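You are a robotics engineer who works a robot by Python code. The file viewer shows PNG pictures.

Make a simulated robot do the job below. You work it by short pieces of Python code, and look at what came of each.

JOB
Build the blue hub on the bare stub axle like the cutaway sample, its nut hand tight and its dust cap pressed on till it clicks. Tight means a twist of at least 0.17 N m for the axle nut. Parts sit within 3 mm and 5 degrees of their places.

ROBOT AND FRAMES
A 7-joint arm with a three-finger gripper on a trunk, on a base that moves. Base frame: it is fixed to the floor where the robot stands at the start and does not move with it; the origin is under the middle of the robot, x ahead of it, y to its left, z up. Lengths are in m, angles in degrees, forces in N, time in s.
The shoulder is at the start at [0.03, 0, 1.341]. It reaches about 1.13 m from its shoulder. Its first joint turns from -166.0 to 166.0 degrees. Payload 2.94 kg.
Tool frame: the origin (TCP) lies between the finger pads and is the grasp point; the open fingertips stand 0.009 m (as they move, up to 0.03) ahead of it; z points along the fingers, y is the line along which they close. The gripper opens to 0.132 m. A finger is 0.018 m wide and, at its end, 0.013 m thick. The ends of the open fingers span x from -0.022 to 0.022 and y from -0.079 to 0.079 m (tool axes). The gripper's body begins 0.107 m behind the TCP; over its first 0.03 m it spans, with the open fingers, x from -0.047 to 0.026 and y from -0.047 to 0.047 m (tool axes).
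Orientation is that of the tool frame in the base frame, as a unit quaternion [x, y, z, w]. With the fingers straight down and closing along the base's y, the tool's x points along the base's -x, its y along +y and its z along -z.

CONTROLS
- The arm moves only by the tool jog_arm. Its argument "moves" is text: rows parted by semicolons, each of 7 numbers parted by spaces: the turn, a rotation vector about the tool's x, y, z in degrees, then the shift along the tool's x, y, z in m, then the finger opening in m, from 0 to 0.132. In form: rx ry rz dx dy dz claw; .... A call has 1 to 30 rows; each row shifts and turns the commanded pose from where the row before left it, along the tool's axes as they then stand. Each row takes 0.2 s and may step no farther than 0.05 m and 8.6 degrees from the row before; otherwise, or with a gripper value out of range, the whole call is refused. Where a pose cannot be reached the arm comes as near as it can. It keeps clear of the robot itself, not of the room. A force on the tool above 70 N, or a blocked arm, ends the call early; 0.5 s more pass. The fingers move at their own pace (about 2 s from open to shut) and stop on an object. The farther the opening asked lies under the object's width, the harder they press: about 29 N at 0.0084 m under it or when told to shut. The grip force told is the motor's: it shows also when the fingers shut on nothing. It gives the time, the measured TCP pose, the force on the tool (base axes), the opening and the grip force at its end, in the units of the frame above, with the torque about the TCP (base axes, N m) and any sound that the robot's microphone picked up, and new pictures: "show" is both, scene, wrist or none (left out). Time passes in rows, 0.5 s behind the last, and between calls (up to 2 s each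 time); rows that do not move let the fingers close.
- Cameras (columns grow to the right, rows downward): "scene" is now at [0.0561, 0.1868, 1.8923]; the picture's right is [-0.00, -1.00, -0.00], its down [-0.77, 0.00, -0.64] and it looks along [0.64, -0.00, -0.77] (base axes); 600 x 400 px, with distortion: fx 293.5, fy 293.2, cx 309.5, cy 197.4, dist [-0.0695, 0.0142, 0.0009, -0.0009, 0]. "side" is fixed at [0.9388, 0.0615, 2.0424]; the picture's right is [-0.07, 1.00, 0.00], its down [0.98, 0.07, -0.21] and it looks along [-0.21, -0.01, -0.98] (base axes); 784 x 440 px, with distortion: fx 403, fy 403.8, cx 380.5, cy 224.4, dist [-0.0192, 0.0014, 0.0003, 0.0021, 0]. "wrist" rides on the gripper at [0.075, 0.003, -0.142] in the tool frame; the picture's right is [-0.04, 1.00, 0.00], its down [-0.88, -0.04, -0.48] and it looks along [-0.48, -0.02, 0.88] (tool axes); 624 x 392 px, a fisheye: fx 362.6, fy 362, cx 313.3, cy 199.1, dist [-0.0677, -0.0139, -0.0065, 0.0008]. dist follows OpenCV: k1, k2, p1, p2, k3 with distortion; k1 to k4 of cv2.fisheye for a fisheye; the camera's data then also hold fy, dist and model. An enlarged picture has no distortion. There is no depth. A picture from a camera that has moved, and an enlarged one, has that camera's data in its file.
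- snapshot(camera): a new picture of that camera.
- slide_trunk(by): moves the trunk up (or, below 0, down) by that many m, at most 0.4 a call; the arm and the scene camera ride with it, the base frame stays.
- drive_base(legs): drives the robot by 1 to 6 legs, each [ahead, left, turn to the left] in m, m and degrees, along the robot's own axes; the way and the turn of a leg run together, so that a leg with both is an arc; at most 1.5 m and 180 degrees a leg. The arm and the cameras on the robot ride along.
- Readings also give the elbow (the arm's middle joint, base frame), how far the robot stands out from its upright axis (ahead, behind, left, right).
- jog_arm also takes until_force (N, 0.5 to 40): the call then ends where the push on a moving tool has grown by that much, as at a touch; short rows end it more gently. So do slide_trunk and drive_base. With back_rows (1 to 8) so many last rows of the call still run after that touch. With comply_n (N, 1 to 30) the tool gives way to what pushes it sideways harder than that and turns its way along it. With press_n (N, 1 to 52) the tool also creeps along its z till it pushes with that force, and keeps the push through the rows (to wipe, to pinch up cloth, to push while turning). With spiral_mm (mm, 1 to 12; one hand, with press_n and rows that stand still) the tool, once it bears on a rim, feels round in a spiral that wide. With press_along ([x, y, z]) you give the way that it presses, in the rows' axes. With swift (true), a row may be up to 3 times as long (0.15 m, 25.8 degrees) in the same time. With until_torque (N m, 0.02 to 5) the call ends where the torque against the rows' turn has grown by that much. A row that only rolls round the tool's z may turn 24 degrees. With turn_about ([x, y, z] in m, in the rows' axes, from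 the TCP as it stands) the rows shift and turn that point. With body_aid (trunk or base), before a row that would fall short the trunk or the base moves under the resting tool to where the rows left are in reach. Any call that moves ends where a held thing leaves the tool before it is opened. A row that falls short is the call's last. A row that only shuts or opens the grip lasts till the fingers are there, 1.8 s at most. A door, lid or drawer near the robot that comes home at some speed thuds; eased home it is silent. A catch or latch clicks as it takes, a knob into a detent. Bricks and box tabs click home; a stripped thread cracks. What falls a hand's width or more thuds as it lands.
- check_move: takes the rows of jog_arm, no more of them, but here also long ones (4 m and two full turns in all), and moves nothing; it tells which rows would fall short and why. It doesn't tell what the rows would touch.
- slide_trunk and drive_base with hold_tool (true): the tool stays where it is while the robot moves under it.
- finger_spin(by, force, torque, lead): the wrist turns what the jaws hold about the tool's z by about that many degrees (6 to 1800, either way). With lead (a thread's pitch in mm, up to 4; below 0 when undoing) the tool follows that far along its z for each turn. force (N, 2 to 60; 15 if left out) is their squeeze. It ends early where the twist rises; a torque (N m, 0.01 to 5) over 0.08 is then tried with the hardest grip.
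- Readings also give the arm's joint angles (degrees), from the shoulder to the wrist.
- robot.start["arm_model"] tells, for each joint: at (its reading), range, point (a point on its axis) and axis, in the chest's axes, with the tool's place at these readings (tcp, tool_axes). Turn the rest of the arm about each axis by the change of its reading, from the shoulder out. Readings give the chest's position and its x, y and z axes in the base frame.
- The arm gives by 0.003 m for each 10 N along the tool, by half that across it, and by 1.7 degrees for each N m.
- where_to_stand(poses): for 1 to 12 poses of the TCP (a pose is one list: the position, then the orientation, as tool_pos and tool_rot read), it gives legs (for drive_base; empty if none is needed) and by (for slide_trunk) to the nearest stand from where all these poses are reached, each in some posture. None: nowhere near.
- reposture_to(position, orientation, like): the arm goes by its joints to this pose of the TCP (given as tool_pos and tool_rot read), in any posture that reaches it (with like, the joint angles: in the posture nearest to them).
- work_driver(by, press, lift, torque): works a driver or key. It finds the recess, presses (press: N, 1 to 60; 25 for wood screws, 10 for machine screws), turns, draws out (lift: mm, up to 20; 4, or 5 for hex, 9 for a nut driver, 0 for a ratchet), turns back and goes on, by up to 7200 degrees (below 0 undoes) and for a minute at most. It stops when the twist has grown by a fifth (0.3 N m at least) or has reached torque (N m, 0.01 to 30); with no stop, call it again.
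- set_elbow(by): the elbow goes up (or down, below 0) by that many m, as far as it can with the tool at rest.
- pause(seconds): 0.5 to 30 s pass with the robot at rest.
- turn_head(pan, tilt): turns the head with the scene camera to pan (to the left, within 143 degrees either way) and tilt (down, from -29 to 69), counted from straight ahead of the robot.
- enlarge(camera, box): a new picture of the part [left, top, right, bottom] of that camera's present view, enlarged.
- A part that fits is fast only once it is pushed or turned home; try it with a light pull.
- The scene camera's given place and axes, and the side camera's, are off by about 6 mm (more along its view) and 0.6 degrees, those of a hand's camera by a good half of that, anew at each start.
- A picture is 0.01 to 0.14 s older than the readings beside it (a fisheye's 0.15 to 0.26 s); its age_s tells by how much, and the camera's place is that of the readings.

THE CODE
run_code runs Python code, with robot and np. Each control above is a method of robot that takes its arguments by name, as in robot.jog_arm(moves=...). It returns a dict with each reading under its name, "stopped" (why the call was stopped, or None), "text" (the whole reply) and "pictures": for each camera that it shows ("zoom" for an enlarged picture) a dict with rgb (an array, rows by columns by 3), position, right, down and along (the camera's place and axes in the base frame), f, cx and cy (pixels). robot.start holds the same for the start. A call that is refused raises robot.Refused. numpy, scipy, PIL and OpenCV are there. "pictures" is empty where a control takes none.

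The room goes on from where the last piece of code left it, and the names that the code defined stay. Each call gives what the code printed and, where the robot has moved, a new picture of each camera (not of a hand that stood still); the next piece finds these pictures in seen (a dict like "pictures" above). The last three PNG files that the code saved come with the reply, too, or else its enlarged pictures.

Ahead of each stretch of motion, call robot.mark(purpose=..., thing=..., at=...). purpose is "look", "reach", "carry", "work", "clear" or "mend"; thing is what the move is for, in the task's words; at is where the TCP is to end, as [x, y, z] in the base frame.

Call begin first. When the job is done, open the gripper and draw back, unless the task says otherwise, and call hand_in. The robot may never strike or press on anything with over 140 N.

Request:
begin()

```text
The code runs in /workdir/runs/start0.
time_s: 0.0
tool_pos: [0.385, -0.366, 1.2265]
tool_rot: [0.0, 1.0, 0.0, 0.0]
wrist_force: [0.1, 0.5, -0.3]
moment: [-0.02, 0.04, 0.03]
gripper_width: 0.132
grip_force: 0.0
joint angles: [46.0, 6.3, 22.3, 102.7, 0.1, 48.6, -46.1]
elbow: [0.1445, -0.1192, 1.7373]
trunk travel left (down, up): [-0.405, 0.135]
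robot x, y, heading: [0.0009, -0.0042, -0.3]
stands out: [0.451, 0.27, 0.27, 0.455]
chest position: [0.0049, -0.002, 1.3392]
chest axes: [[1.0, 0.0, -0.003], [0.0, 1.0, 0.0016], [0.003, -0.0016, 1.0]]
head pan, tilt: [-0.2, 50.3]
at 0 s; pictures: scene, wrist, side
```

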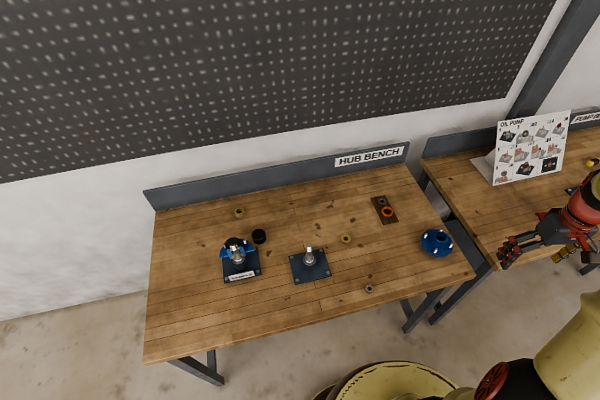

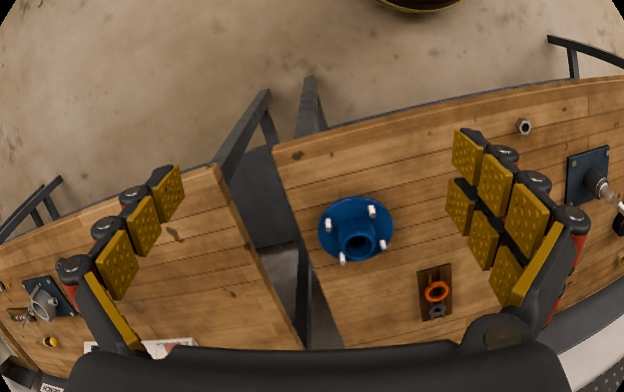

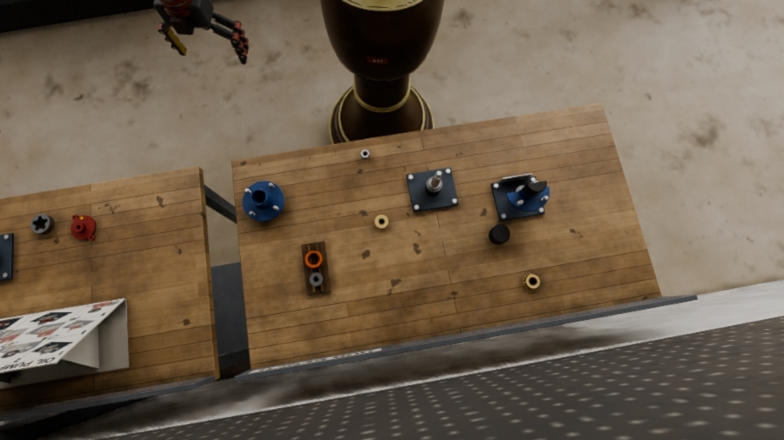

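```python
import numpy as np, cv2
from PIL import Image
print(robot.start.keys())
print(robot.start['arm_model'])
for k,v in robot.start['pictures'].items(): print(k,{a:b for a,b in v.items() if a!='rgb'})
def zoom(cam,box,name=None):
    r=robot.enlarge(camera=cam,box=box)
    p=r['pictures']['zoom']
    if name: Image.fromarray(p['rgb']).save(name)
    return p
z1=zoom('scene',[205,220,285,290],'a.png')
print({a:b for a,b in z1.items() if a!='rgb'}, z1['rgb'].shape)
z2=zoom('side',[480,160,570,250],'b.png')
z3=zoom('scene',[200,180,470,310],'c.png')
```

```text
dict_keys(['stopped', 'text', 'time_s', 'tool_pos', 'tool_rot', 'wrist_force', 'moment', 'gripper_width', 'grip_force', 'joint angles', 'elbow', 'trunk travel left (down, up)', 'robot x, y, heading', 'stands out', 'chest position', 'chest axes', 'head pan, tilt', 'pictures', 'arm_model'])
{'at': [46.03, 6.35, 22.26, 102.7, 0.07, 48.57, -46.08], 'range': [[-164.0, 164.0], [-84.0, 118.0], [-26.0, 95.0], [2.0, 147.0], [-164.0, 164.0], [-115.0, 115.0], [-172.0, 172.0]], 'point': [[0.0265, 0.0018, -0.1768], [0.026, 0.0021, 0.0011], [0.0425, -0.0153, 0.2235], [0.1416, -0.1184, 0.4003], [0.2298, -0.2096, 0.3447], [0.3767, -0.3616, 0.1601], [0.377, -0.3618, 0.0901]], 'axis': [[0.003, -0.0016, -1.0], [0.7197, 0.6943, 0.0011], [0.7197, 0.6943, 0.0011], [0.7197, 0.6943, 0.0011], [0.5235, -0.5416, -0.6578], [0.7202, 0.6938, 0.002], [0.005, -0.0024, -1.0]], 'slides': [False, False, False, False, False, False, False], 'tcp': [0.378, -0.3623, -0.1079], 'tool_axes': [[-1.0, -0.0001, -0.005], [-0.0001, 1.0, -0.0024], [0.005, -0.0024, -1.0]]}
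scene {'position': array([0.0561, 0.1868, 1.8923]), 'right': array([-0.0031, -1.    , -0.0016]), 'down': array([-0.7716,  0.0034, -0.6361]), 'along': array([ 0.6361, -0.0008, -0.7716]), 'f': 293.5, 'cx': 309.5, 'cy': 197.4, 'fy': 293.2, 'dist': array([-0.0695,  0.0142,  0.0009, -0.0009,  0.    ]), 'model': 'radial', 'age_s': 0.092}
wrist {'position': array([ 0.3106, -0.3626,  1.3711]), 'right': array([ 4.300e-02,  9.991e-01, -7.000e-04]), 'down': array([ 0.8795, -0.0375,  0.4743]), 'along': array([ 0.4739, -0.0209, -0.8804]), 'f': 362.6, 'cx': 313.3, 'cy': 199.1, 'fy': 362.0, 'dist': array([-0.0677, -0.0139, -0.0065,  0.0008]), 'model': 'fisheye', 'age_s': 0.181}
side {'position': array([0.9388, 0.0615, 2.0424]), 'right': array([-0.0677,  0.9977,  0.    ]), 'down': array([ 0.9761,  0.0663, -0.207 ]), 'along': array([-0.2065, -0.014 , -0.9783]), 'f': 403.0, 'cx': 380.5, 'cy': 224.4, 'fy': 403.8, 'dist': array([-0.0192,  0.0014,  0.0003,  0.0021,  0.    ]), 'model': 'radial', 'age_s': 0.086}
{'position': array([0.0561, 0.1868, 1.8923]), 'right': array([-0.0031, -1.    , -0.0016]), 'down': array([-0.7716,  0.0034, -0.6361]), 'along': array([ 0.6361, -0.0008, -0.7716]), 'f': 1626.9, 'cx': 661.5, 'cy': -125.4, 'age_s': 0.092} (396, 600, 3)
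at 0 s; pictures: a.png, b.png, c.png
```

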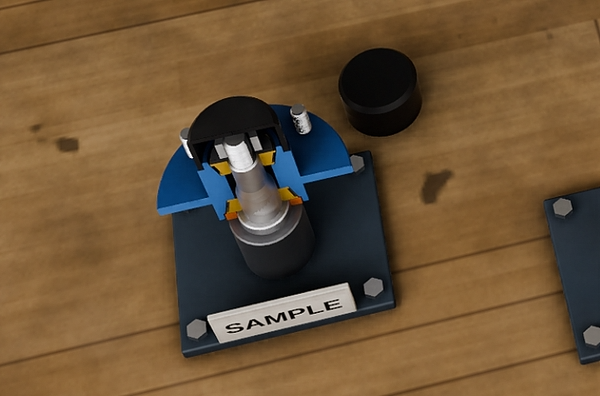

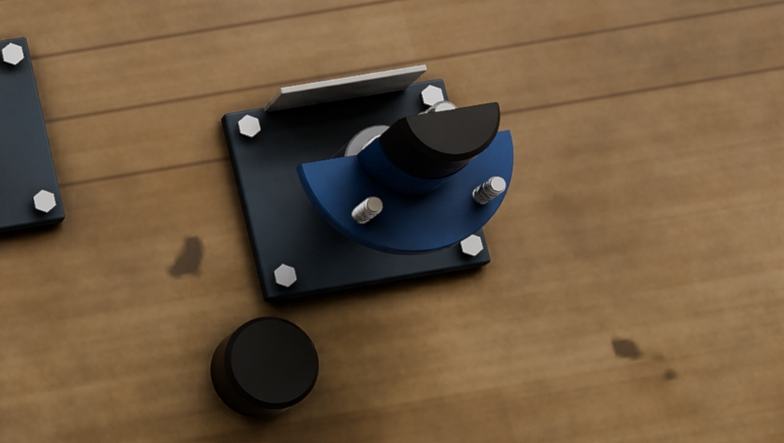

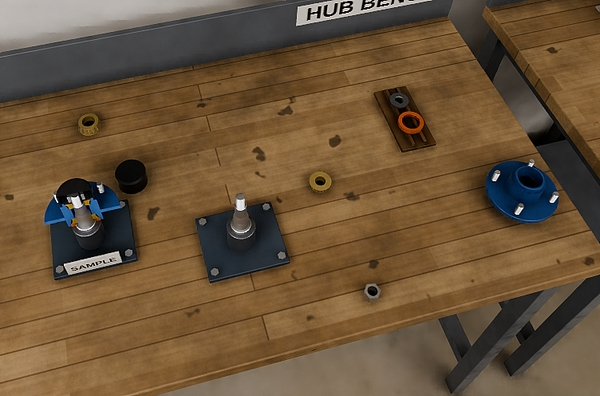

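```python
def zc(cam,c,w,name=None,up=1):
    asp={'scene':400/600,'side':440/784,'wrist':392/624}[cam]
    box=[c[0]-w/2,c[1]-w*asp/2,c[0]+w/2,c[1]+w*asp/2]
    p=zoom(cam,[float(b) for b in box])
    if name:
        im=Image.fromarray(p['rgb']); im=im.resize((int(im.width*up),int(im.height*up)),Image.LANCZOS); im.save(name)
    return p
zs=zc('scene',(236,252),48,'a.png',2)
print(zs['f'],zs['cx'],zs['cy'],zs['rgb'].shape)
def mont(ps,name,cols=3,up=1):
    ims=[p['rgb'] if isinstance(p,dict) else p for p in ps]
    h=max(i.shape[0] for i in ims); w=max(i.shape[1] for i in ims)
    rows=(len(ims)+cols-1)//cols
    M=np.zeros((rows*h,cols*w,3),np.uint8)
    for k,i in enumerate(ims):
        M[(k//cols)*h:(k//cols)*h+i.shape[0],(k%cols)*w:(k%cols)*w+i.shape[1]]=i
    im=Image.fromarray(M)
    if up!=1: im=im.resize((int(im.width*up),int(im.height*up)),Image.LANCZOS)
    im.save(name)
sc_c={'b1':(239,212),'b2':(345.5,238.5),'nut':(369.5,289),'axle':(309,259),'board':(385,208),'hub':(437,242),'cap':(259,236)}
sd_c={'b1':(532,281),'b2':(381,221),'nut':(365,154),'axle':(433,186),'board':(315,268),'hub':(263,201),'cap':(499,234)}
ZS={k:zc('scene',c,54) for k,c in sc_c.items()}
ZD={k:zc('side',c,84) for k,c in sd_c.items()}
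mont([ZS[k] for k in list(sc_c)[:6]],'b.png',3)
mont([ZD[k] for k in list(sd_c)[:6]],'c.png',2)
```

```text
3554.3 1196.6 -468.9 (396, 600, 3)
at 0 s; pictures: a.png, b.png, c.png
```

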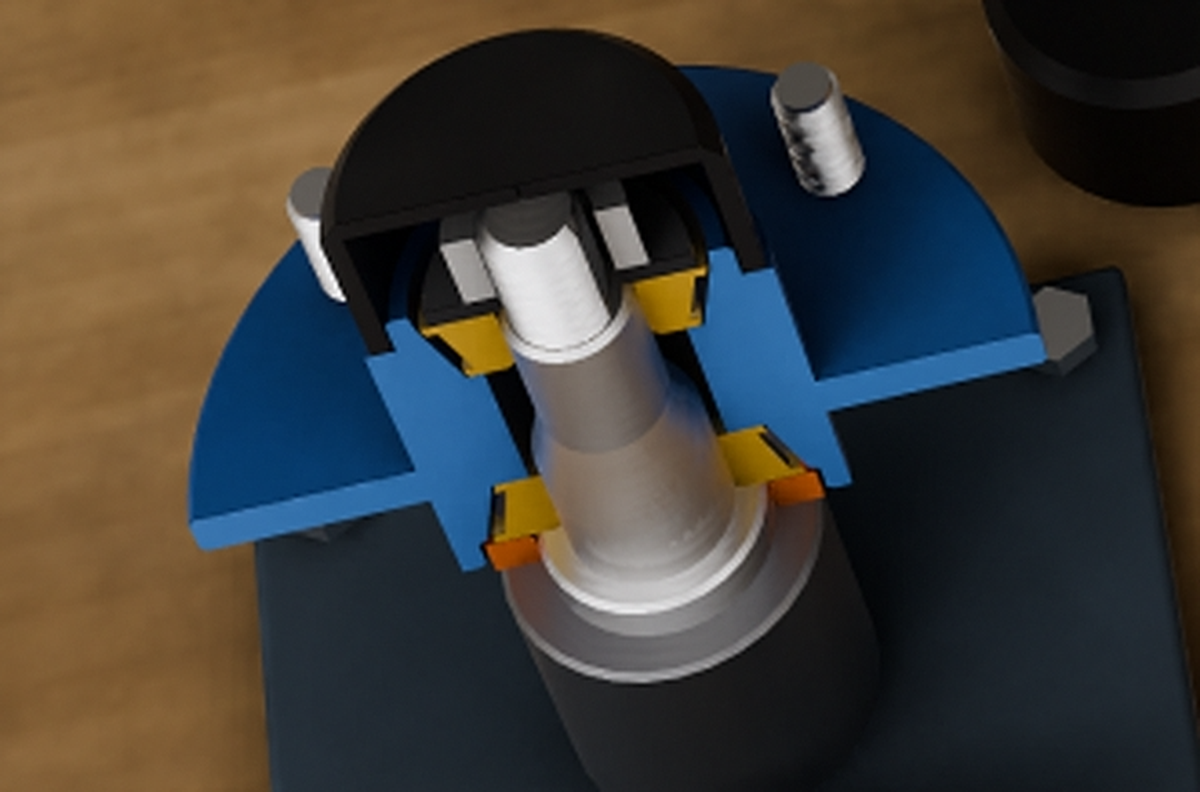

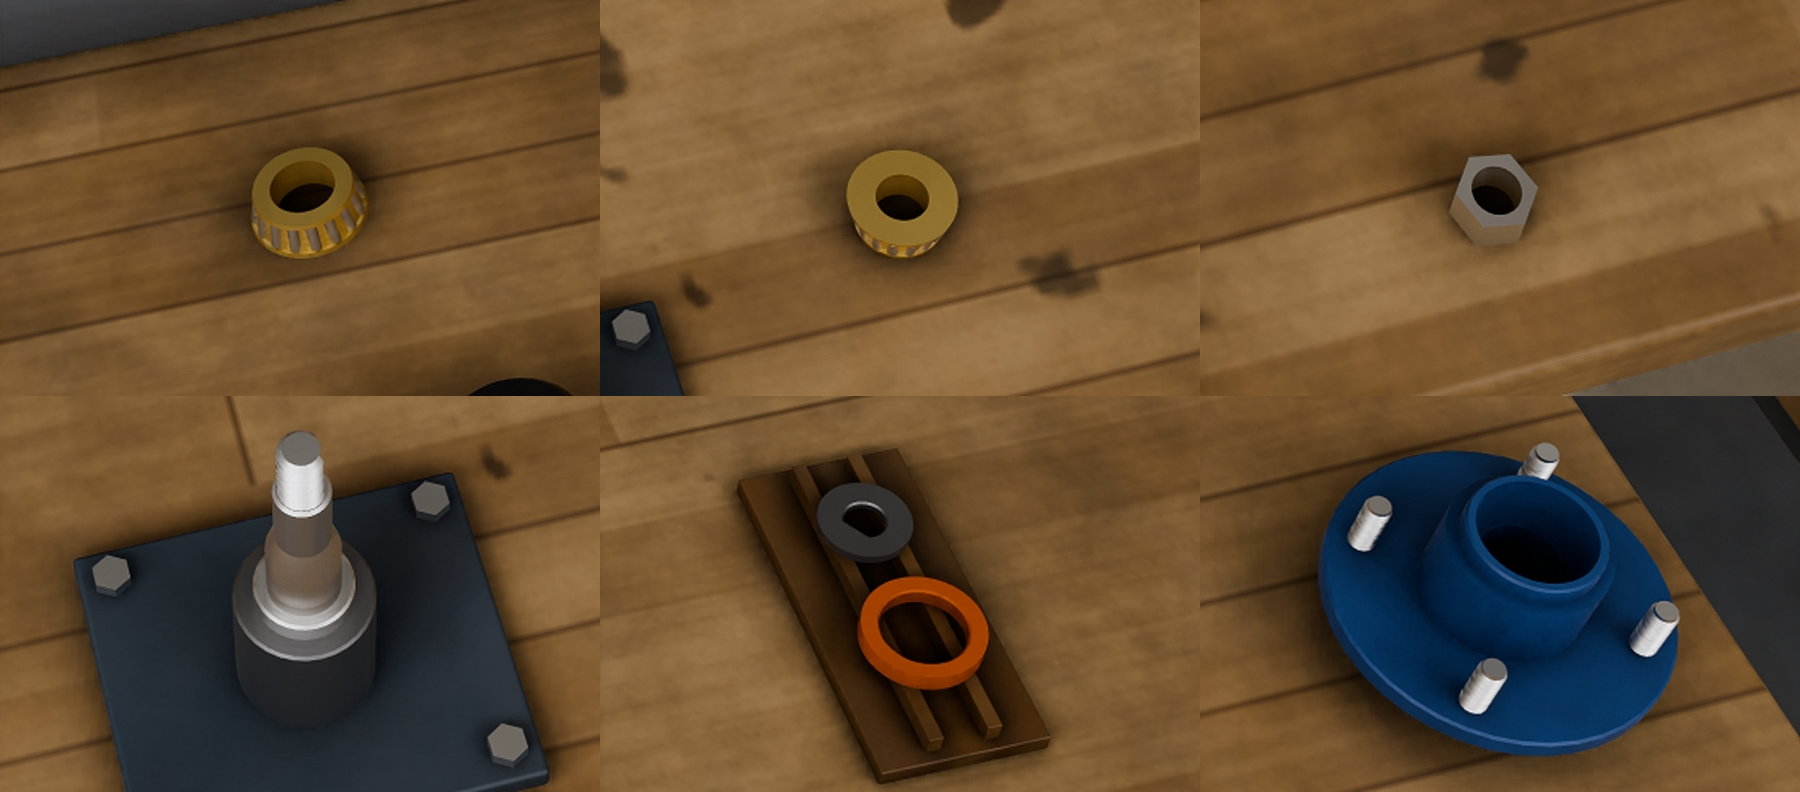

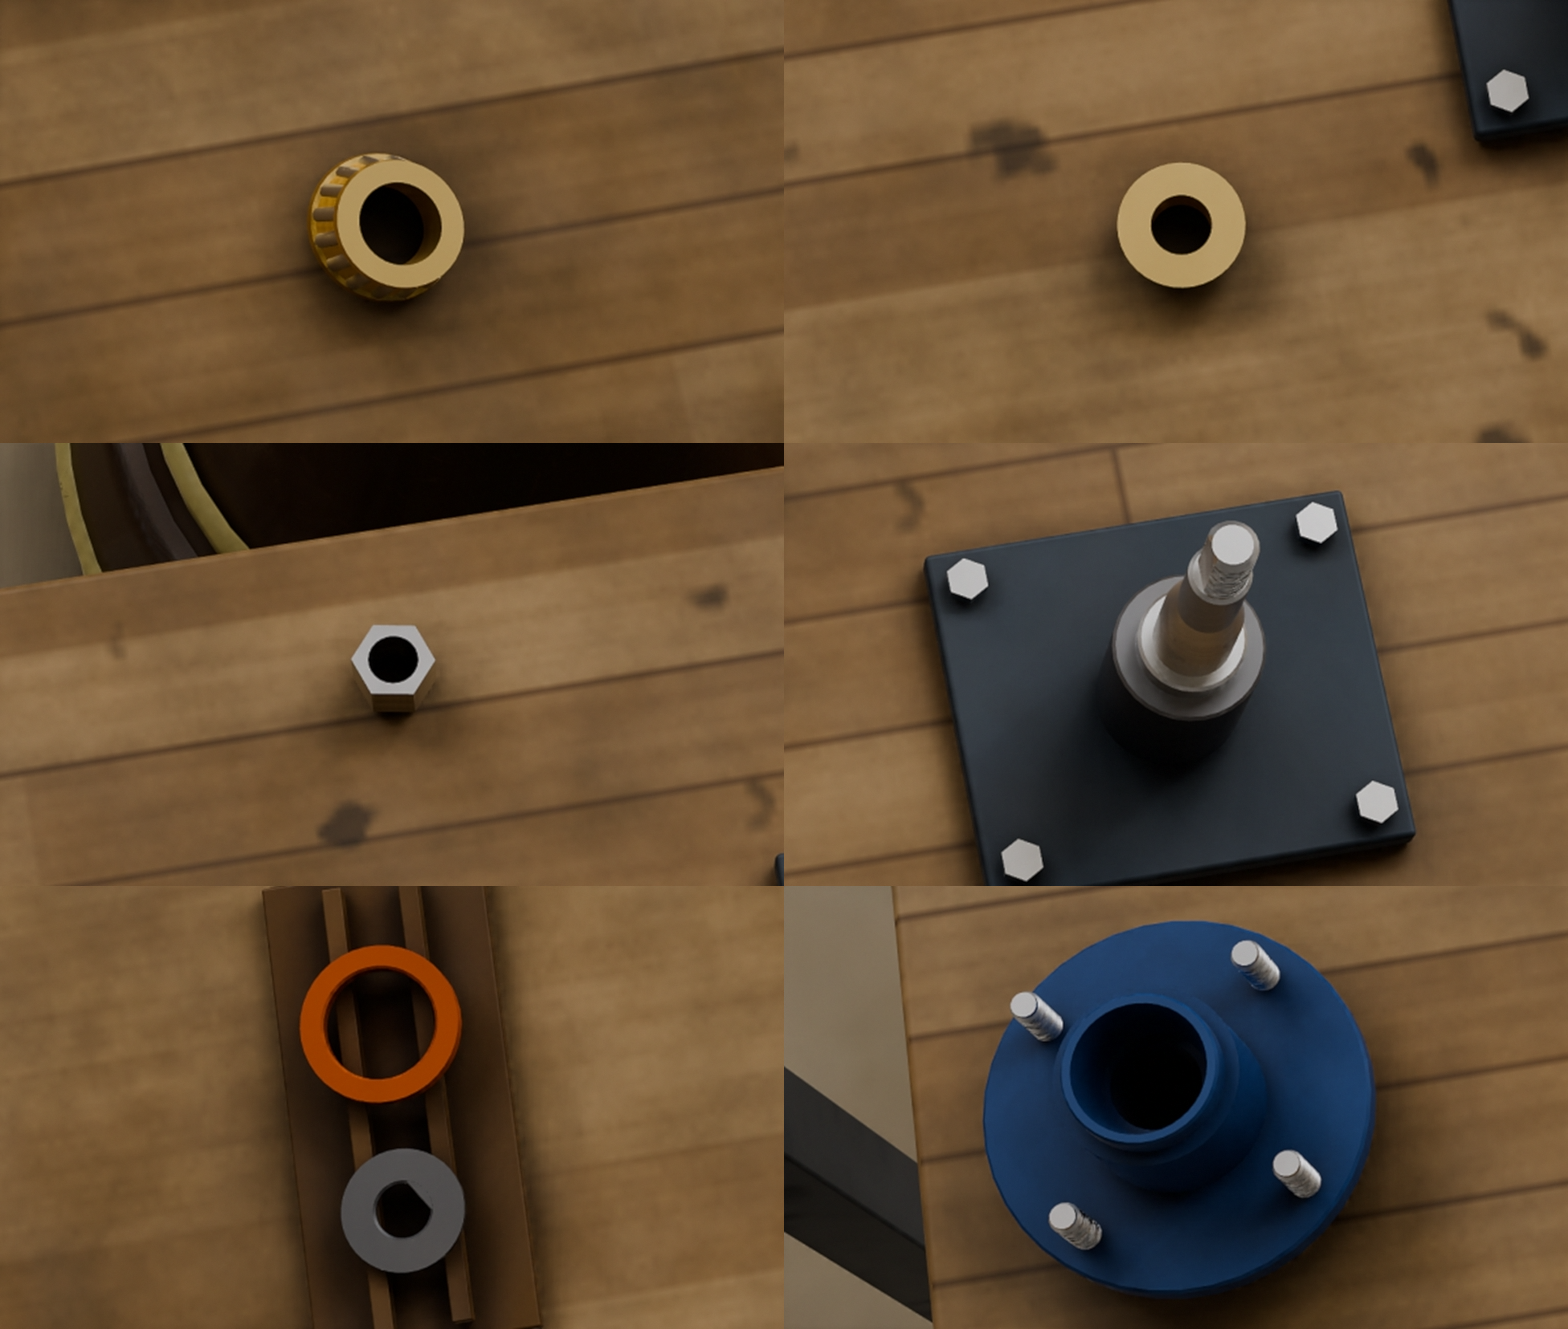

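```python
A1=zc('scene',(309,251),24); A2=zc('side',(437,179),30); A3=zc('wrist',(603,192),60)
W1=zc('scene',(381.5,201.5),20); W2=zc('side',(316,279),28); W3=zc('wrist',(436,303),60)
mont([A1,A2,A3,W1,W2,W3],'a.png',3)
S1=zc('scene',(235,250),24,'b.png',2)
G=zoom('wrist',[0,0,624,392]); Image.fromarray(G['rgb']).resize((1248,784),Image.LANCZOS).save('c.png')
for p in [A1,A2,A3,W1,W2,W3,G]: print({a:b for a,b in p.items() if a!='rgb'})
```

```text
Traceback (most recent call last):
  File "code3", line 2, in <module>
    A1=zc('scene',(309,251),24); A2=zc('side',(437,179),30); A3=zc('wrist',(603,192),60)
                                                                ~~^^^^^^^^^^^^^^^^^^^^^^
  File "code2", line 5, in zc
    p=zoom(cam,[float(b) for b in box])
  File "code1", line 8, in zoom
    r=robot.enlarge(camera=cam,box=box)
Refused: 633.0 is not a number from 0 to 624
at 0 s; pictures: 020_zoom.png, 021_zoom.png
```

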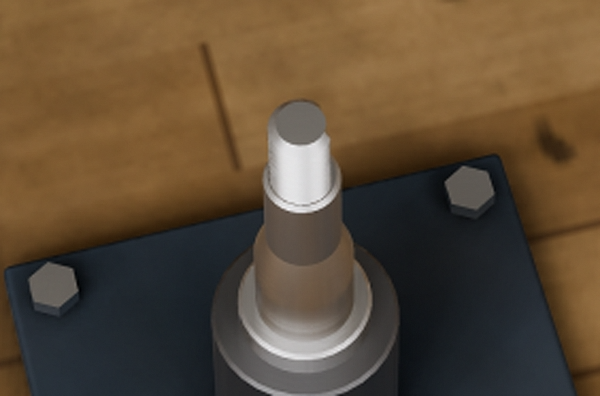

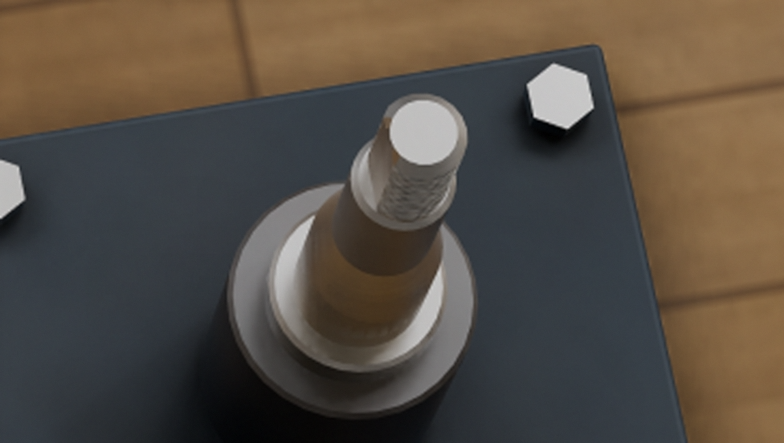

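```python
A3=zc('wrist',(594,192),60)
W1=zc('scene',(381.5,201.5),24); W2=zc('side',(316,279),30); W3=zc('wrist',(436,303),60)
mont([A1,A2,A3,W1,W2,W3],'a.png',3)
S1=zc('scene',(235,250),24,'b.png',2)
Image.fromarray(A2['rgb'][70:250,330:510]).resize((1080,1080),Image.BICUBIC).save('c.png')
for p in [A1,A2,A3,W1,W2,W3]: print({a:b for a,b in p.items() if a!='rgb'})
```

```text
{'position': array([0.0561, 0.1868, 1.8923]), 'right': array([-0.0031, -1.    , -0.0016]), 'down': array([-0.7716,  0.0034, -0.6361]), 'along': array([ 0.6361, -0.0008, -0.7716]), 'f': 4161.9, 'cx': 306.9, 'cy': -565.0, 'age_s': 0.092}
{'position': array([0.9388, 0.0615, 2.0424]), 'right': array([-0.0677,  0.9977,  0.    ]), 'down': array([ 0.9761,  0.0663, -0.207 ]), 'along': array([-0.2065, -0.014 , -0.9783]), 'f': 6125.3, 'cx': -466.6, 'cy': 910.5, 'age_s': 0.086}
{'position': array([ 0.3106, -0.3626,  1.3711]), 'right': array([ 4.300e-02,  9.991e-01, -7.000e-04]), 'down': array([ 0.8795, -0.0375,  0.4743]), 'along': array([ 0.4739, -0.0209, -0.8804]), 'f': 1388.3, 'cx': -1217.8, 'cy': 354.0, 'age_s': 0.181}
{'position': array([0.0561, 0.1868, 1.8923]), 'right': array([-0.0031, -1.    , -0.0016]), 'down': array([-0.7716,  0.0034, -0.6361]), 'along': array([ 0.6361, -0.0008, -0.7716]), 'f': 4161.9, 'cx': -726.5, 'cy': 139.7, 'age_s': 0.092}
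{'position': array([0.9388, 0.0615, 2.0424]), 'right': array([-0.0677,  0.9977,  0.    ]), 'down': array([ 0.9761,  0.0663, -0.207 ]), 'along': array([-0.2065, -0.014 , -0.9783]), 'f': 6125.3, 'cx': 1374.5, 'cy': -608.0, 'age_s': 0.086}
{'position': array([ 0.3106, -0.3626,  1.3711]), 'right': array([ 4.300e-02,  9.991e-01, -7.000e-04]), 'down': array([ 0.8795, -0.0375,  0.4743]), 'along': array([ 0.4739, -0.0209, -0.8804]), 'f': 2327.8, 'cx': -560.7, 'cy': -426.1, 'age_s': 0.181}
at 0 s; pictures: b.png, c.png
```

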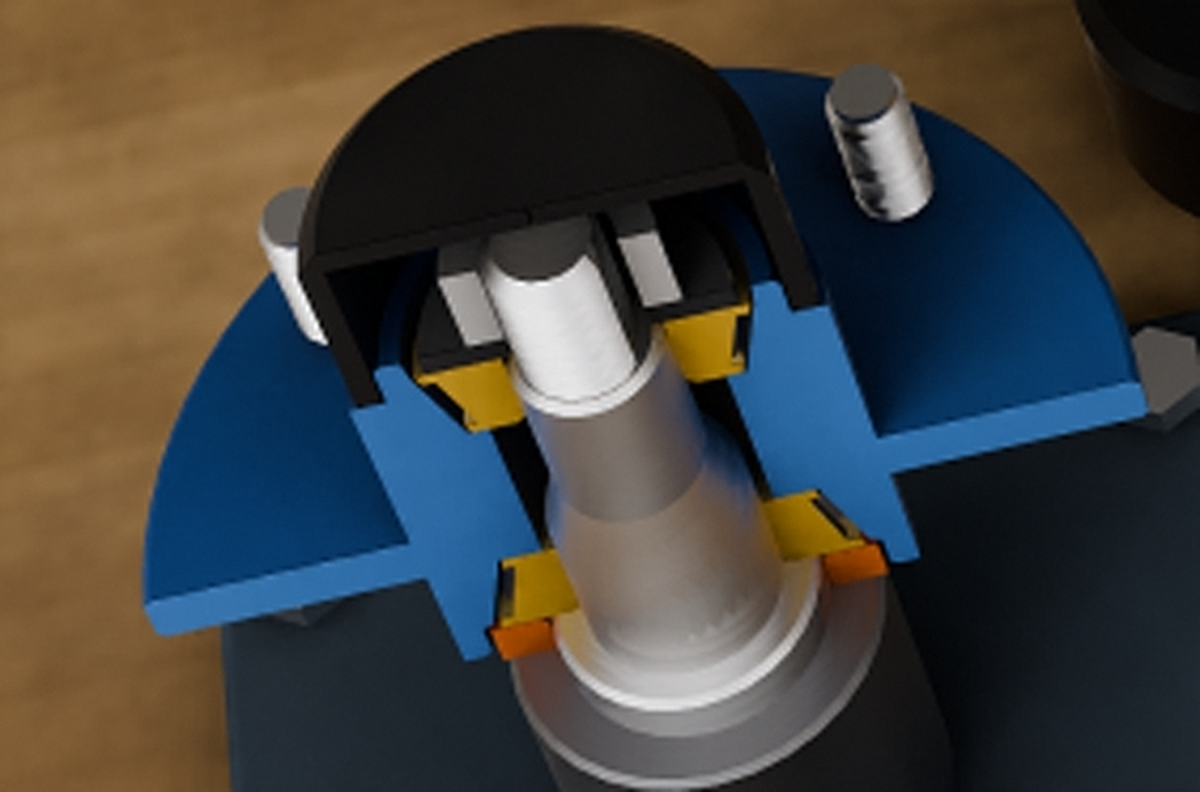

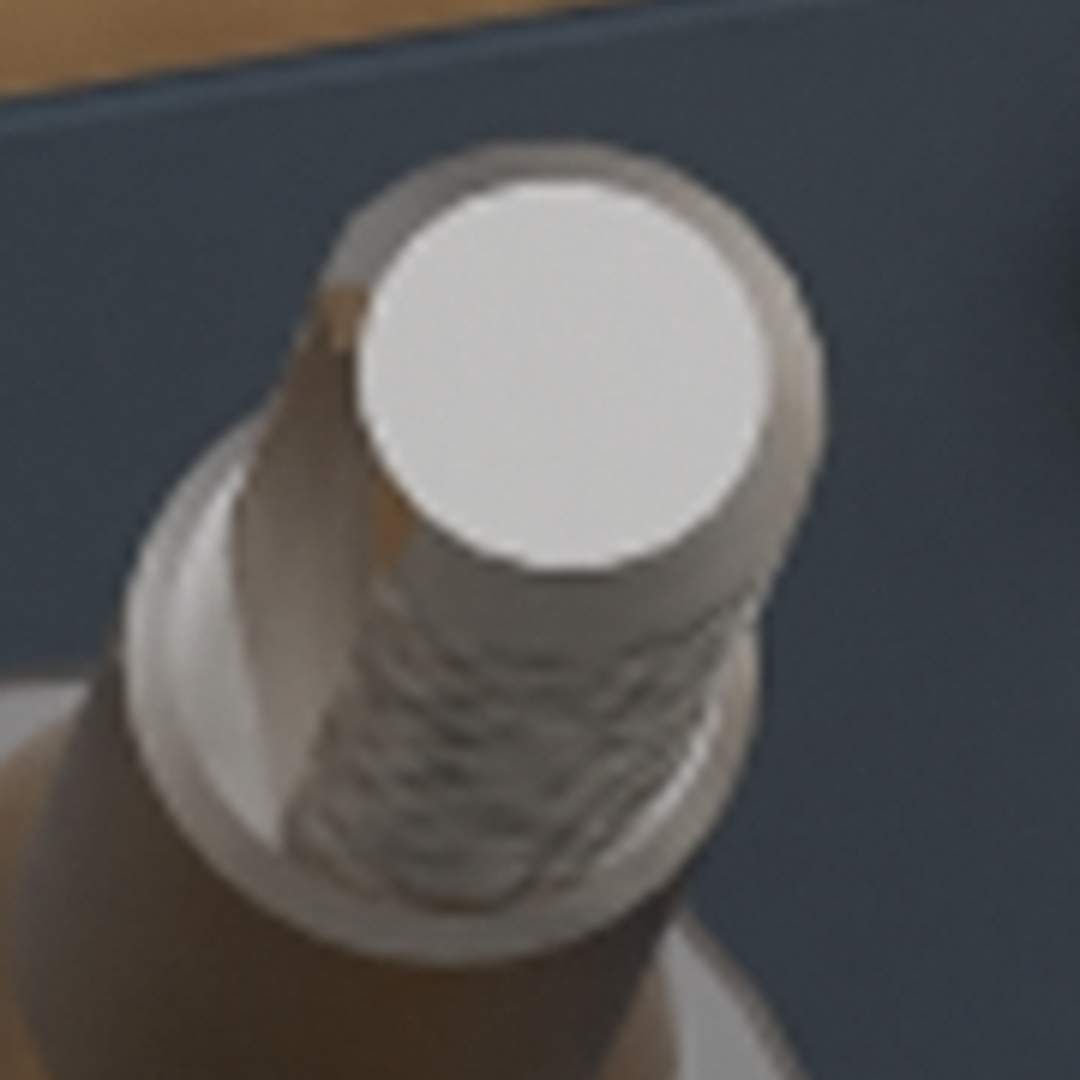

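```python
from scipy.spatial.transform import Rotation as Rot
from scipy.optimize import least_squares
from scipy import ndimage as ndi
np.set_printoptions(precision=4,suppress=True,linewidth=160)
def camR(p):
    M=np.array([p['right'],p['down'],p['along']],float).T
    U,_,Vt=np.linalg.svd(M); return U@Vt
def norm_xy(p,uv):
    uv=np.atleast_2d(np.array(uv,float))
    fy=p.get('fy',p['f'])
    if 'dist' in p and p.get('dist') is not None:
        K=np.array([[p['f'],0,p['cx']],[0,fy,p['cy']],[0,0,1]])
        if p.get('model')=='fisheye': return cv2.fisheye.undistortPoints(uv.reshape(-1,1,2),K,np.array(p['dist'],float)).reshape(-1,2)
        return cv2.undistortPoints(uv.reshape(-1,1,2),K,np.array(p['dist'],float)).reshape(-1,2)
    return np.c_[(uv[:,0]-p['cx'])/p['f'],(uv[:,1]-p['cy'])/fy]
def rays(p,uv):
    n=norm_xy(p,uv); d=np.c_[n,np.ones(len(n))]@camR(p).T
    return d/np.linalg.norm(d,axis=1)[:,None]
def proj(p,X):
    X=np.atleast_2d(np.array(X,float)); c=(X-p['position'])@camR(p)
    fy=p.get('fy',p['f'])
    if 'dist' in p and p.get('dist') is not None:
        K=np.array([[p['f'],0,p['cx']],[0,fy,p['cy']],[0,0,1]])
        if p.get('model')=='fisheye': return cv2.fisheye.projectPoints(c.reshape(-1,1,3),np.zeros(3),np.zeros(3),K,np.array(p['dist'],float))[0].reshape(-1,2)
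        return cv2.projectPoints(c.reshape(-1,1,3),np.zeros(3),np.zeros(3),K,np.array(p['dist'],float))[0].reshape(-1,2)
    return np.c_[p['f']*c[:,0]/c[:,2]+p['cx'],fy*c[:,1]/c[:,2]+p['cy']]
def onz(p,uv,z):
    d=rays(p,uv); t=(z-p['position'][2])/d[:,2]; return p['position']+d*t[:,None]
def tri(obs):
    A=np.zeros((3,3));b=np.zeros(3);L=[]
    for p,uv in obs:
        d=rays(p,uv)[0];P=np.eye(3)-np.outer(d,d);A+=P;b+=P@p['position'];L.append((P,p['position']))
    X=np.linalg.solve(A,b)
    return X,[np.linalg.norm(P@(X-o)) for P,o in L]
pts={'b1':('b1',(302,186),(400,224)),'b2':('b2',(302,197),(397,225)),'nut':('nut',(296,190),(393,216)),
'tip':('axle',(299,53),(448,102)),'boltFL':('axle',(111,177),(593,358)),'boltFR':('axle',(430,102),(238,417)),'boltNR':('axle',(507,347),(183,136)),
'washer':('board',(265,124),(402,324)),'seal':('board',(324,231),(379,137)),'hub':('hub',(339,135),(354,182)),
'st1':('hub',(178,111),(504,279)),'st2':('hub',(345,57),(278,330)),'st3':('hub',(465,217),(240,119)),'st4':('hub',(292,274),(461,68))}
T0={}
for k,(n,a,b) in pts.items():
    X,e=tri([(ZS[n],a),(ZD[n],b)]);T0[k]=X;print(k,X,np.array(e))
w0=robot.start['pictures']['wrist']
ZW={}
for k in ['hub','seal','nut','tip']:
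    c=proj(w0,T0[k])[0]; print(k,c)
ZW['hub']=zc('wrist',(356,231),130);ZW['board']=zc('wrist',(436,296),90);ZW['nut']=zc('wrist',(524,127),70);ZW['axle']=zoom('wrist',[534,135,624,215])
mont(list(ZW.values()),'a.png',2)
mont([ZS['cap'],ZD['cap'],W1,W2],'b.png',2)
```

```text
b1 [0.8283 0.4966 0.8638] [0.0011 0.0011]
b2 [0.6816 0.0433 0.8715] [0.0038 0.0038]
nut [ 0.4705 -0.0236  0.8718] [0.0056 0.0056]
tip [0.5691 0.1914 1.0086] [0.0029 0.0029]
boltFL [0.6018 0.2595 0.8657] [0.0034 0.0034]
boltFR [0.6299 0.1452 0.8687] [0.0038 0.0038]
boltNR [0.5357 0.122  0.8671] [0.0045 0.0045]
washer [ 0.8651 -0.132   0.8821] [0.0033 0.0033]
seal [ 0.8083 -0.1449  0.8857] [0.0038 0.0038]
hub [ 0.6467 -0.3128  0.9376] [0.0062 0.0062]
st1 [ 0.6697 -0.2681  0.9176] [0.0056 0.0056]
st2 [ 0.6913 -0.3351  0.92  ] [0.0053 0.0053]
st3 [ 0.6238 -0.3574  0.9192] [0.0062 0.0062]
st4 [ 0.6021 -0.2904  0.9175] [0.0059 0.0059]
hub [355.9293 257.2663]
seal [434.6343 300.0321]
nut [521.5609 133.6394]
tip [622.9919 218.0442]
at 0 s; pictures: a.png, b.png
```

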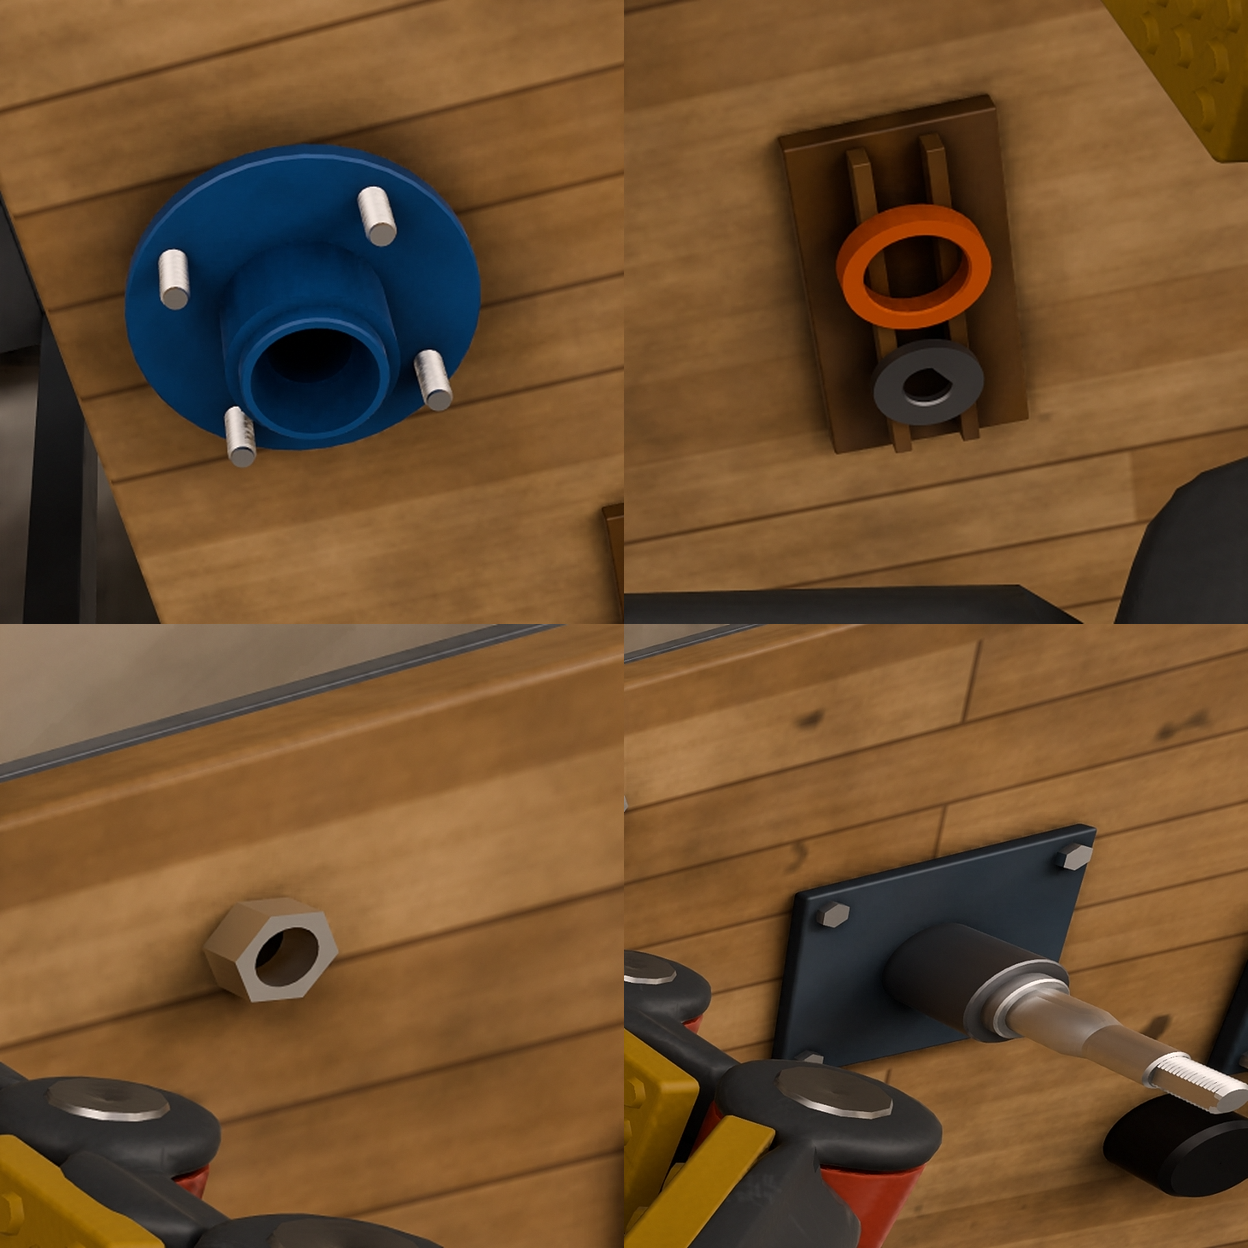

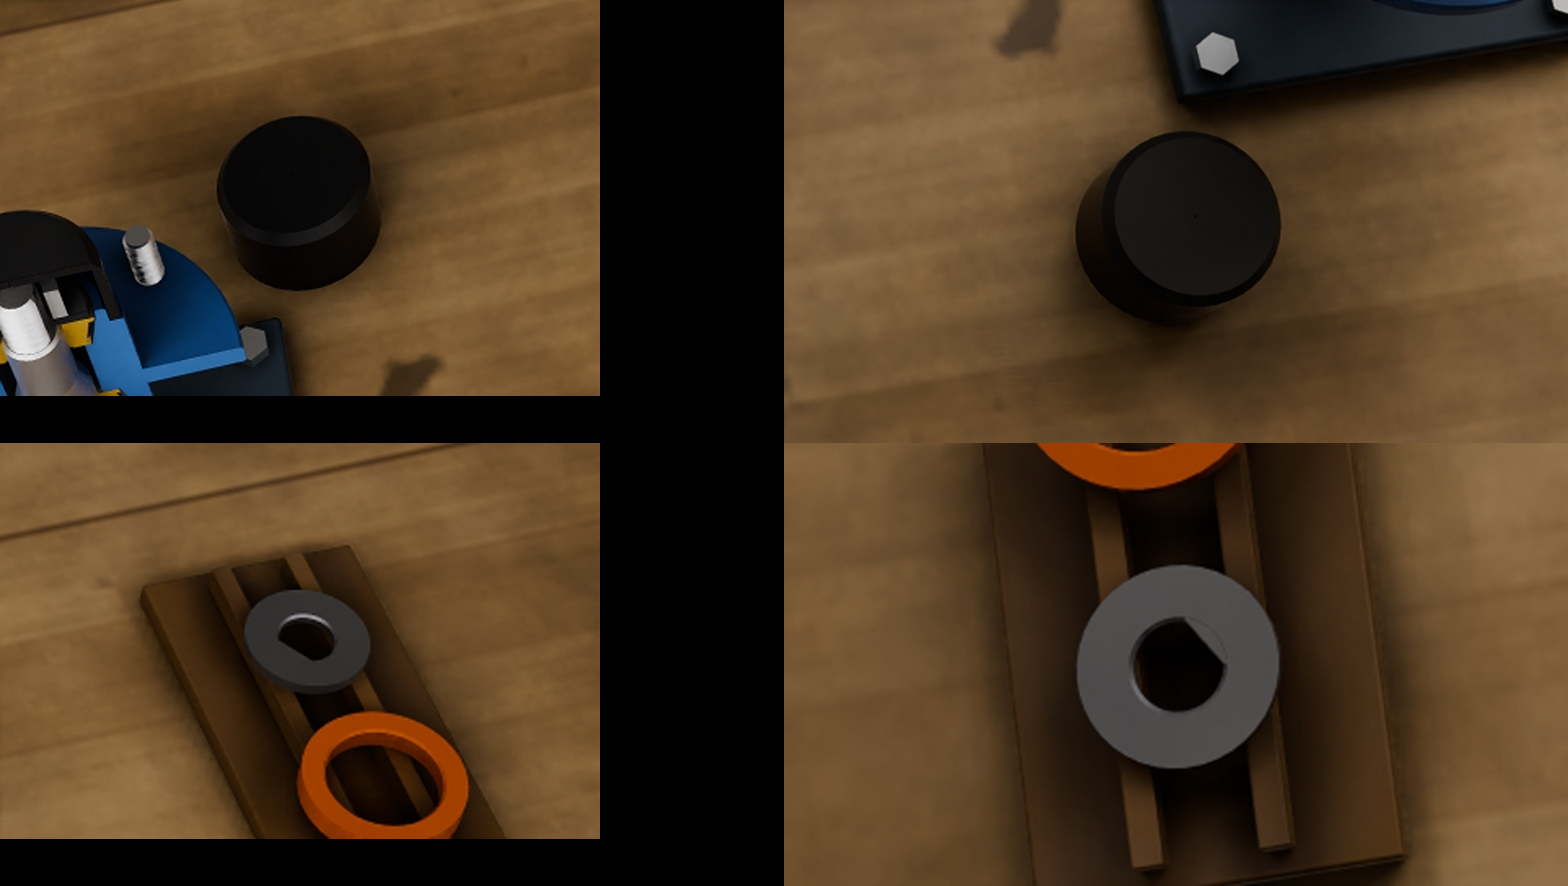

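```python
def sample(img,uv):
    return np.stack([ndi.map_coordinates(img[...,c],[uv[...,1],uv[...,0]],order=1,mode='nearest') for c in range(3)],-1)
def circ(c,r,th):
    return np.c_[c[0]+r*np.cos(th),c[1]+r*np.sin(th),np.full(len(th),c[2])]
def fitcirc(p,c,r,win=(6,3,2),arcs=None,fixr=False,sig=0.8,n=120,ret=False):
    """fit horizontal circle at height c[2] in picture p"""
    img=ndi.gaussian_filter(p['rgb'].astype(float)**0.75,(sig,sig,0))
    c=np.array(c,float)
    th=np.linspace(0,2*np.pi,n,endpoint=False) if arcs is None else np.concatenate([np.radians(np.arange(a,b,360/n)) for a,b in arcs])
    for w in win:
        uv=proj(p,circ(c,r,th)); t=proj(p,circ(c,r,th+1e-3))-uv; t/=np.linalg.norm(t,axis=1)[:,None]; nn=np.c_[t[:,1],-t[:,0]]
        s=np.arange(-w,w+.01,.1)
        P=uv[:,None]+nn[:,None]*s[None,:,None]
        g=np.linalg.norm(sample(img,P+.5*nn[:,None])-sample(img,P-.5*nn[:,None]),axis=-1)
        k=g.argmax(1); E=P[np.arange(len(k)),k]; gm=g.max(1)
        ok=(k>0)&(k<len(s)-1)&(E[:,0]>1)&(E[:,1]>1)&(E[:,0]<img.shape[1]-2)&(E[:,1]<img.shape[0]-2)
        X=onz(p,E[ok],c[2]); px=np.linalg.norm(c-p['position'])/p['f']
        wt=np.clip(gm[ok]/np.median(gm[ok]),0.2,1.2)
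        f=lambda q:(np.hypot(X[:,0]-q[0],X[:,1]-q[1])-(r if fixr else q[2]))/px*wt
        sol=least_squares(f,[c[0],c[1],r],loss='cauchy',f_scale=0.5,x_scale=px)
        c[:2]=sol.x[:2]
        if not fixr: r=sol.x[2]
    res=np.median(np.abs(sol.fun))
    return (c,r,res,E[ok]) if ret else (c,r,res)
def draw(p,circs,up=2,pts=None,crop=None):
    im=cv2.resize(p['rgb'],None,fx=up,fy=up,interpolation=cv2.INTER_CUBIC)
    for c,r in circs:
        uv=(proj(p,circ(c,r,np.linspace(0,2*np.pi,60)))+.5)*up-.5
        for q in uv: cv2.circle(im,(int(round(q[0])),int(round(q[1]))),1,(0,255,0),-1)
    if pts is not None:
        for q in (proj(p,pts)+.5)*up-.5: cv2.drawMarker(im,(int(round(q[0])),int(round(q[1]))),(255,0,255),cv2.MARKER_CROSS,10,1)
    return im
OBS=[]  # (name, cam, pic, uv, sigma px)
def addobs(name,cam,p,uv,z=None,r=None,sg=1.0,win=(4,2,2)):
    if r is not None:
        c=onz(p,uv,z)[0]; c,rr,res=fitcirc(p,c,r,win); u2=proj(p,c)[0]
        print(name,cam,np.array(uv),u2,'r %.2f res %.2f'%(rr*1000,res)); uv=u2; sg=0.5
    OBS.append((name,cam,p,np.array(uv,float),sg))
rad={'b1':0.0198,'b2':0.0195,'nut':0.008,'tip':0.0061,'washer':0.019,'seal':0.0232,'hub':0.0225,'st1':.004,'st2':.004,'st3':.004,'st4':.004}
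for k,(n,a,b) in pts.items():
    addobs(k,'scene',ZS[n],a,T0[k][2],rad.get(k)); addobs(k,'side',ZD[n],b,T0[k][2],rad.get(k))
for k,n,uv in [('hub','hub',(315,378)),('st3','hub',(175,297)),('st4','hub',(382,234)),('st1','hub',(438,399)),('st2','hub',(242,456)),('seal','board',(290,274)),('washer','board',(305,385)),('nut','nut',(287,333)),('boltNR','axle',(211,291)),('boltNL','axle',(453,233))]:
    addobs(k,'wrist',ZW[n],uv,T0.get(k,T0['nut'])[2]-0.012,rad.get(k))
addobs('tip','wrist',ZW['axle'],(607,477),sg=2)
addobs('boltNL','side',ZD['axle'],(532,79))
addobs('sNL','scene',z1,(196,327));addobs('sNR','scene',z1,(373,286));addobs('boltNL','scene',z1,(593,335),sg=1.5)
addobs('sNR','side',z2,(249,126));addobs('sNL','side',z2,(432,95))
addobs('cap','side',ZD['cap'],(410.5,216));addobs('cap','scene',ZS['cap'],(294,174),sg=2)
```

```text
b1 scene [302 186] [302.034  186.0097] r 19.83 res 0.19
b1 side [400 224] [399.9726 223.285 ] r 19.76 res 0.12
b2 scene [302 197] [301.9036 196.8399] r 20.64 res 0.21
b2 side [397 225] [396.8713 224.4445] r 20.42 res 0.16
nut scene [296 190] [296.39   190.0216] r 8.40 res 0.13
nut side [393 216] [392.7078 216.1169] r 8.10 res 0.19
tip scene [299  53] [300.5221  52.4997] r 6.06 res 0.15
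tip side [448 102] [448.3849 101.2435] r 6.04 res 0.12
washer scene [265 124] [264.7255 122.9649] r 19.27 res 0.19
washer side [402 324] [402.4117 323.9128] r 19.07 res 0.19
seal scene [324 231] [324.1456 230.0742] r 24.83 res 0.12
seal side [379 137] [378.6297 136.9717] r 24.52 res 0.16
hub scene [339 135] [337.5249 135.3359] r 21.38 res 0.16
hub side [354 182] [353.9848 182.1922] r 23.55 res 0.11
st1 scene [178 111] [178.9547 109.7856] r 4.62 res 0.25
st1 side [504 279] [502.1232 276.5297] r 4.17 res 0.26
st2 scene [345  57] [346.3195  56.4614] r 4.57 res 0.37
st2 side [278 330] [277.7275 329.7244] r 4.06 res 0.23
st3 scene [465 217] [466.0236 215.4256] r 4.58 res 0.29
st3 side [240 119] [239.2306 117.967 ] r 4.06 res 0.19
st4 scene [292 274] [293.5027 272.7388] r 4.60 res 0.27
st4 side [461  68] [460.3698  66.5268] r 4.07 res 0.21
hub wrist [315 378] [314.8709 377.6746] r 22.38 res 0.53
st3 wrist [175 297] [174.5309 297.9095] r 4.48 res 0.35
st4 wrist [382 234] [381.5704 234.0574] r 4.46 res 0.21
st1 wrist [438 399] [438.5475 399.7192] r 4.51 res 0.26
st2 wrist [242 456] [242.1025 456.5285] r 4.47 res 0.27
seal wrist [290 274] [292.3787 275.2358] r 24.81 res 0.15
washer wrist [305 385] [304.3451 386.4613] r 19.19 res 0.18
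nut wrist [287 333] [286.463  332.9811] r 8.49 res 0.12
at 0 s; pictures: none, as the robot has not moved
```

```python
CAL={'scene':np.zeros(6),'side':np.zeros(6),'wrist':np.zeros(6)}
def corr(p,cam,cal=None):
    q=(CAL if cal is None else cal)[cam]; R=camR(p); R2=R@Rot.from_rotvec(q[3:]).as_matrix()
    o=dict(p); o['position']=np.array(p['position'])+R@q[:3]; o['right'],o['down'],o['along']=R2.T; return o
PRI={'scene':np.r_[.004,.004,.007,np.radians([.45,.45,.45])],'side':np.r_[.004,.004,.007,np.radians([.45,.45,.45])],'wrist':np.r_[.0025,.0025,.004,np.radians([.28,.28,.28])]}
SAMEZ=[['st1','st2','st3','st4'],['boltFL','boltFR','boltNR','boltNL','sNL','sNR']]
EXTRA=[]
def bundle(verbose=True):
    global CAL,PT
    cams=list(PRI)
    names=sorted({o[0] for o in OBS if sum(1 for u in OBS if u[0]==o[0])>1})
    obs=[o for o in OBS if o[0] in names]
    X0=[tri([(corr(o[2],o[1]),o[3]) for o in obs if o[0]==n])[0] for n in names]
    Rs=np.array([camR(o[2]) for o in obs]);Os=np.array([o[2]['position'] for o in obs]);N=np.array([norm_xy(o[2],o[3])[0] for o in obs])
    ci=np.array([cams.index(o[1]) for o in obs]);pi=np.array([names.index(o[0]) for o in obs])
    dist=np.linalg.norm(np.array(X0)[pi]-Os,axis=1)
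    sg=np.hypot(np.array([o[4]/o[2]['f'] for o in obs]),0.00012/dist)
    nc=len(cams)
    def f(v):
        C=v[:6*nc].reshape(nc,6);X=v[6*nc:].reshape(-1,3)
        c=np.einsum('ni,nij->nj',X[pi]-Os,Rs)-C[ci,:3]
        c=np.einsum('ni,nij->nj',c,Rot.from_rotvec(C[:,3:]).as_matrix()[ci])
        r=[((c[:,:2]/c[:,2:]-N)/sg[:,None]).ravel()]
        r+= [C[i]/PRI[k] for i,k in enumerate(cams)]
        D=dict(zip(names,X))
        for g in SAMEZ:
            z=np.array([D[n][2] for n in g if n in D]); r.append((z-z.mean())/0.0001)
        r.append((np.mean([D[n][:2] for n in ['boltFL','boltFR','boltNR','boltNL']],0)-D['tip'][:2])/0.0002)
        for e in EXTRA: r.append(np.atleast_1d(e(D,dict(zip(cams,C)))))
        return np.concatenate(r)
    s=least_squares(f,np.r_[np.concatenate([CAL[k] for k in cams]),np.ravel(X0)],x_scale=1e-3,loss='soft_l1',f_scale=2)
    CAL=dict(zip(cams,s.x[:6*nc].reshape(nc,6)));PT=dict(zip(names,s.x[6*nc:].reshape(-1,3)))
    sd=np.sqrt(np.diag(np.linalg.inv(s.jac.T@s.jac)))
    if verbose:
        for i,k in enumerate(cams): print(k,CAL[k][:3]*1000,np.degrees(CAL[k][3:]),'sd',(sd[6*i:6*i+3]*1000).round(1))
        for i,n in enumerate(names): print(n,PT[n],(sd[6*nc+3*i:6*nc+3*i+3]*1000).round(1),[(o[1][:2],round(float(np.linalg.norm(s.fun[2*j:2*j+2])*sg[j]*dist[j]*1000),2)) for j,o in enumerate(obs) if o[0]==n])
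bundle()
```

```text
scene [-2.9566  7.7676  6.0774] [ 0.1158 -0.0632  0.6336] sd [2.9 3.1 4.1]
side [ 0.1034 -0.7088 -1.8508] [ 0.322   0.0123 -0.2204] sd [2.9 3.3 4.4]
wrist [-1.0775  2.3082 -1.9481] [-0.2592 -0.2488 -0.0638] sd [2.3 2.6 3.2]
b1 [0.82   0.4962 0.8718] [4.  4.4 4.8] [('sc', 0.01), ('si', 0.0)]
b2 [0.6744 0.0469 0.8712] [3.1 2.7 4.7] [('sc', 0.06), ('si', 0.05)]
boltFL [0.5947 0.2621 0.8709] [3.2 3.2 4.7] [('sc', 0.15), ('si', 0.08)]
boltFR [0.6227 0.1486 0.8709] [3.1 2.9 4.7] [('sc', 0.2), ('si', 0.14)]
boltNL [0.501  0.2392 0.8709] [3.  3.1 4.7] [('wr', 0.49), ('si', 0.14), ('sc', 0.3)]
boltNR [0.5287 0.1257 0.8709] [2.9 2.7 4.7] [('sc', 0.32), ('si', 0.27), ('wr', 0.23)]
cap [0.6897 0.3971 0.8909] [3.5 3.9 4.8] [('si', 0.12), ('sc', 0.65)]
hub [ 0.64   -0.3109  0.9286] [2.9 2.5 4.5] [('sc', 0.54), ('si', 0.1), ('wr', 0.61)]
nut [ 0.4636 -0.0193  0.8725] [2.8 2.4 4.7] [('sc', 0.03), ('si', 0.03), ('wr', 0.02)]
sNL [0.51   0.5003 0.8709] [3.6 4.2 4.7] [('sc', 0.84), ('si', 0.64)]
sNR [0.5379 0.387  0.8709] [3.4 3.7 4.7] [('sc', 0.13), ('si', 0.1)]
seal [ 0.802  -0.1422  0.8803] [3.3 2.6 4.7] [('sc', 0.11), ('si', 0.05), ('wr', 0.06)]
st1 [ 0.6628 -0.266   0.9116] [2.9 2.4 4.5] [('sc', 0.1), ('si', 0.05), ('wr', 0.09)]
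st2 [ 0.6849 -0.3338  0.9116] [3.  2.6 4.5] [('sc', 0.09), ('si', 0.1), ('wr', 0.05)]
st3 [ 0.6171 -0.3558  0.9116] [2.9 2.5 4.5] [('sc', 0.11), ('si', 0.11), ('wr', 0.16)]
st4 [ 0.5952 -0.288   0.9116] [2.8 2.4 4.5] [('sc', 0.08), ('si', 0.01), ('wr', 0.08)]
tip [0.5619 0.1939 1.0112] [3.  2.9 4.1] [('sc', 0.04), ('si', 0.06), ('wr', 0.94)]
washer [ 0.859  -0.1293  0.8765] [3.5 2.7 4.8] [('sc', 0.11), ('si', 0.05), ('wr', 0.04)]
at 0 s; pictures: none, as the robot has not moved
```

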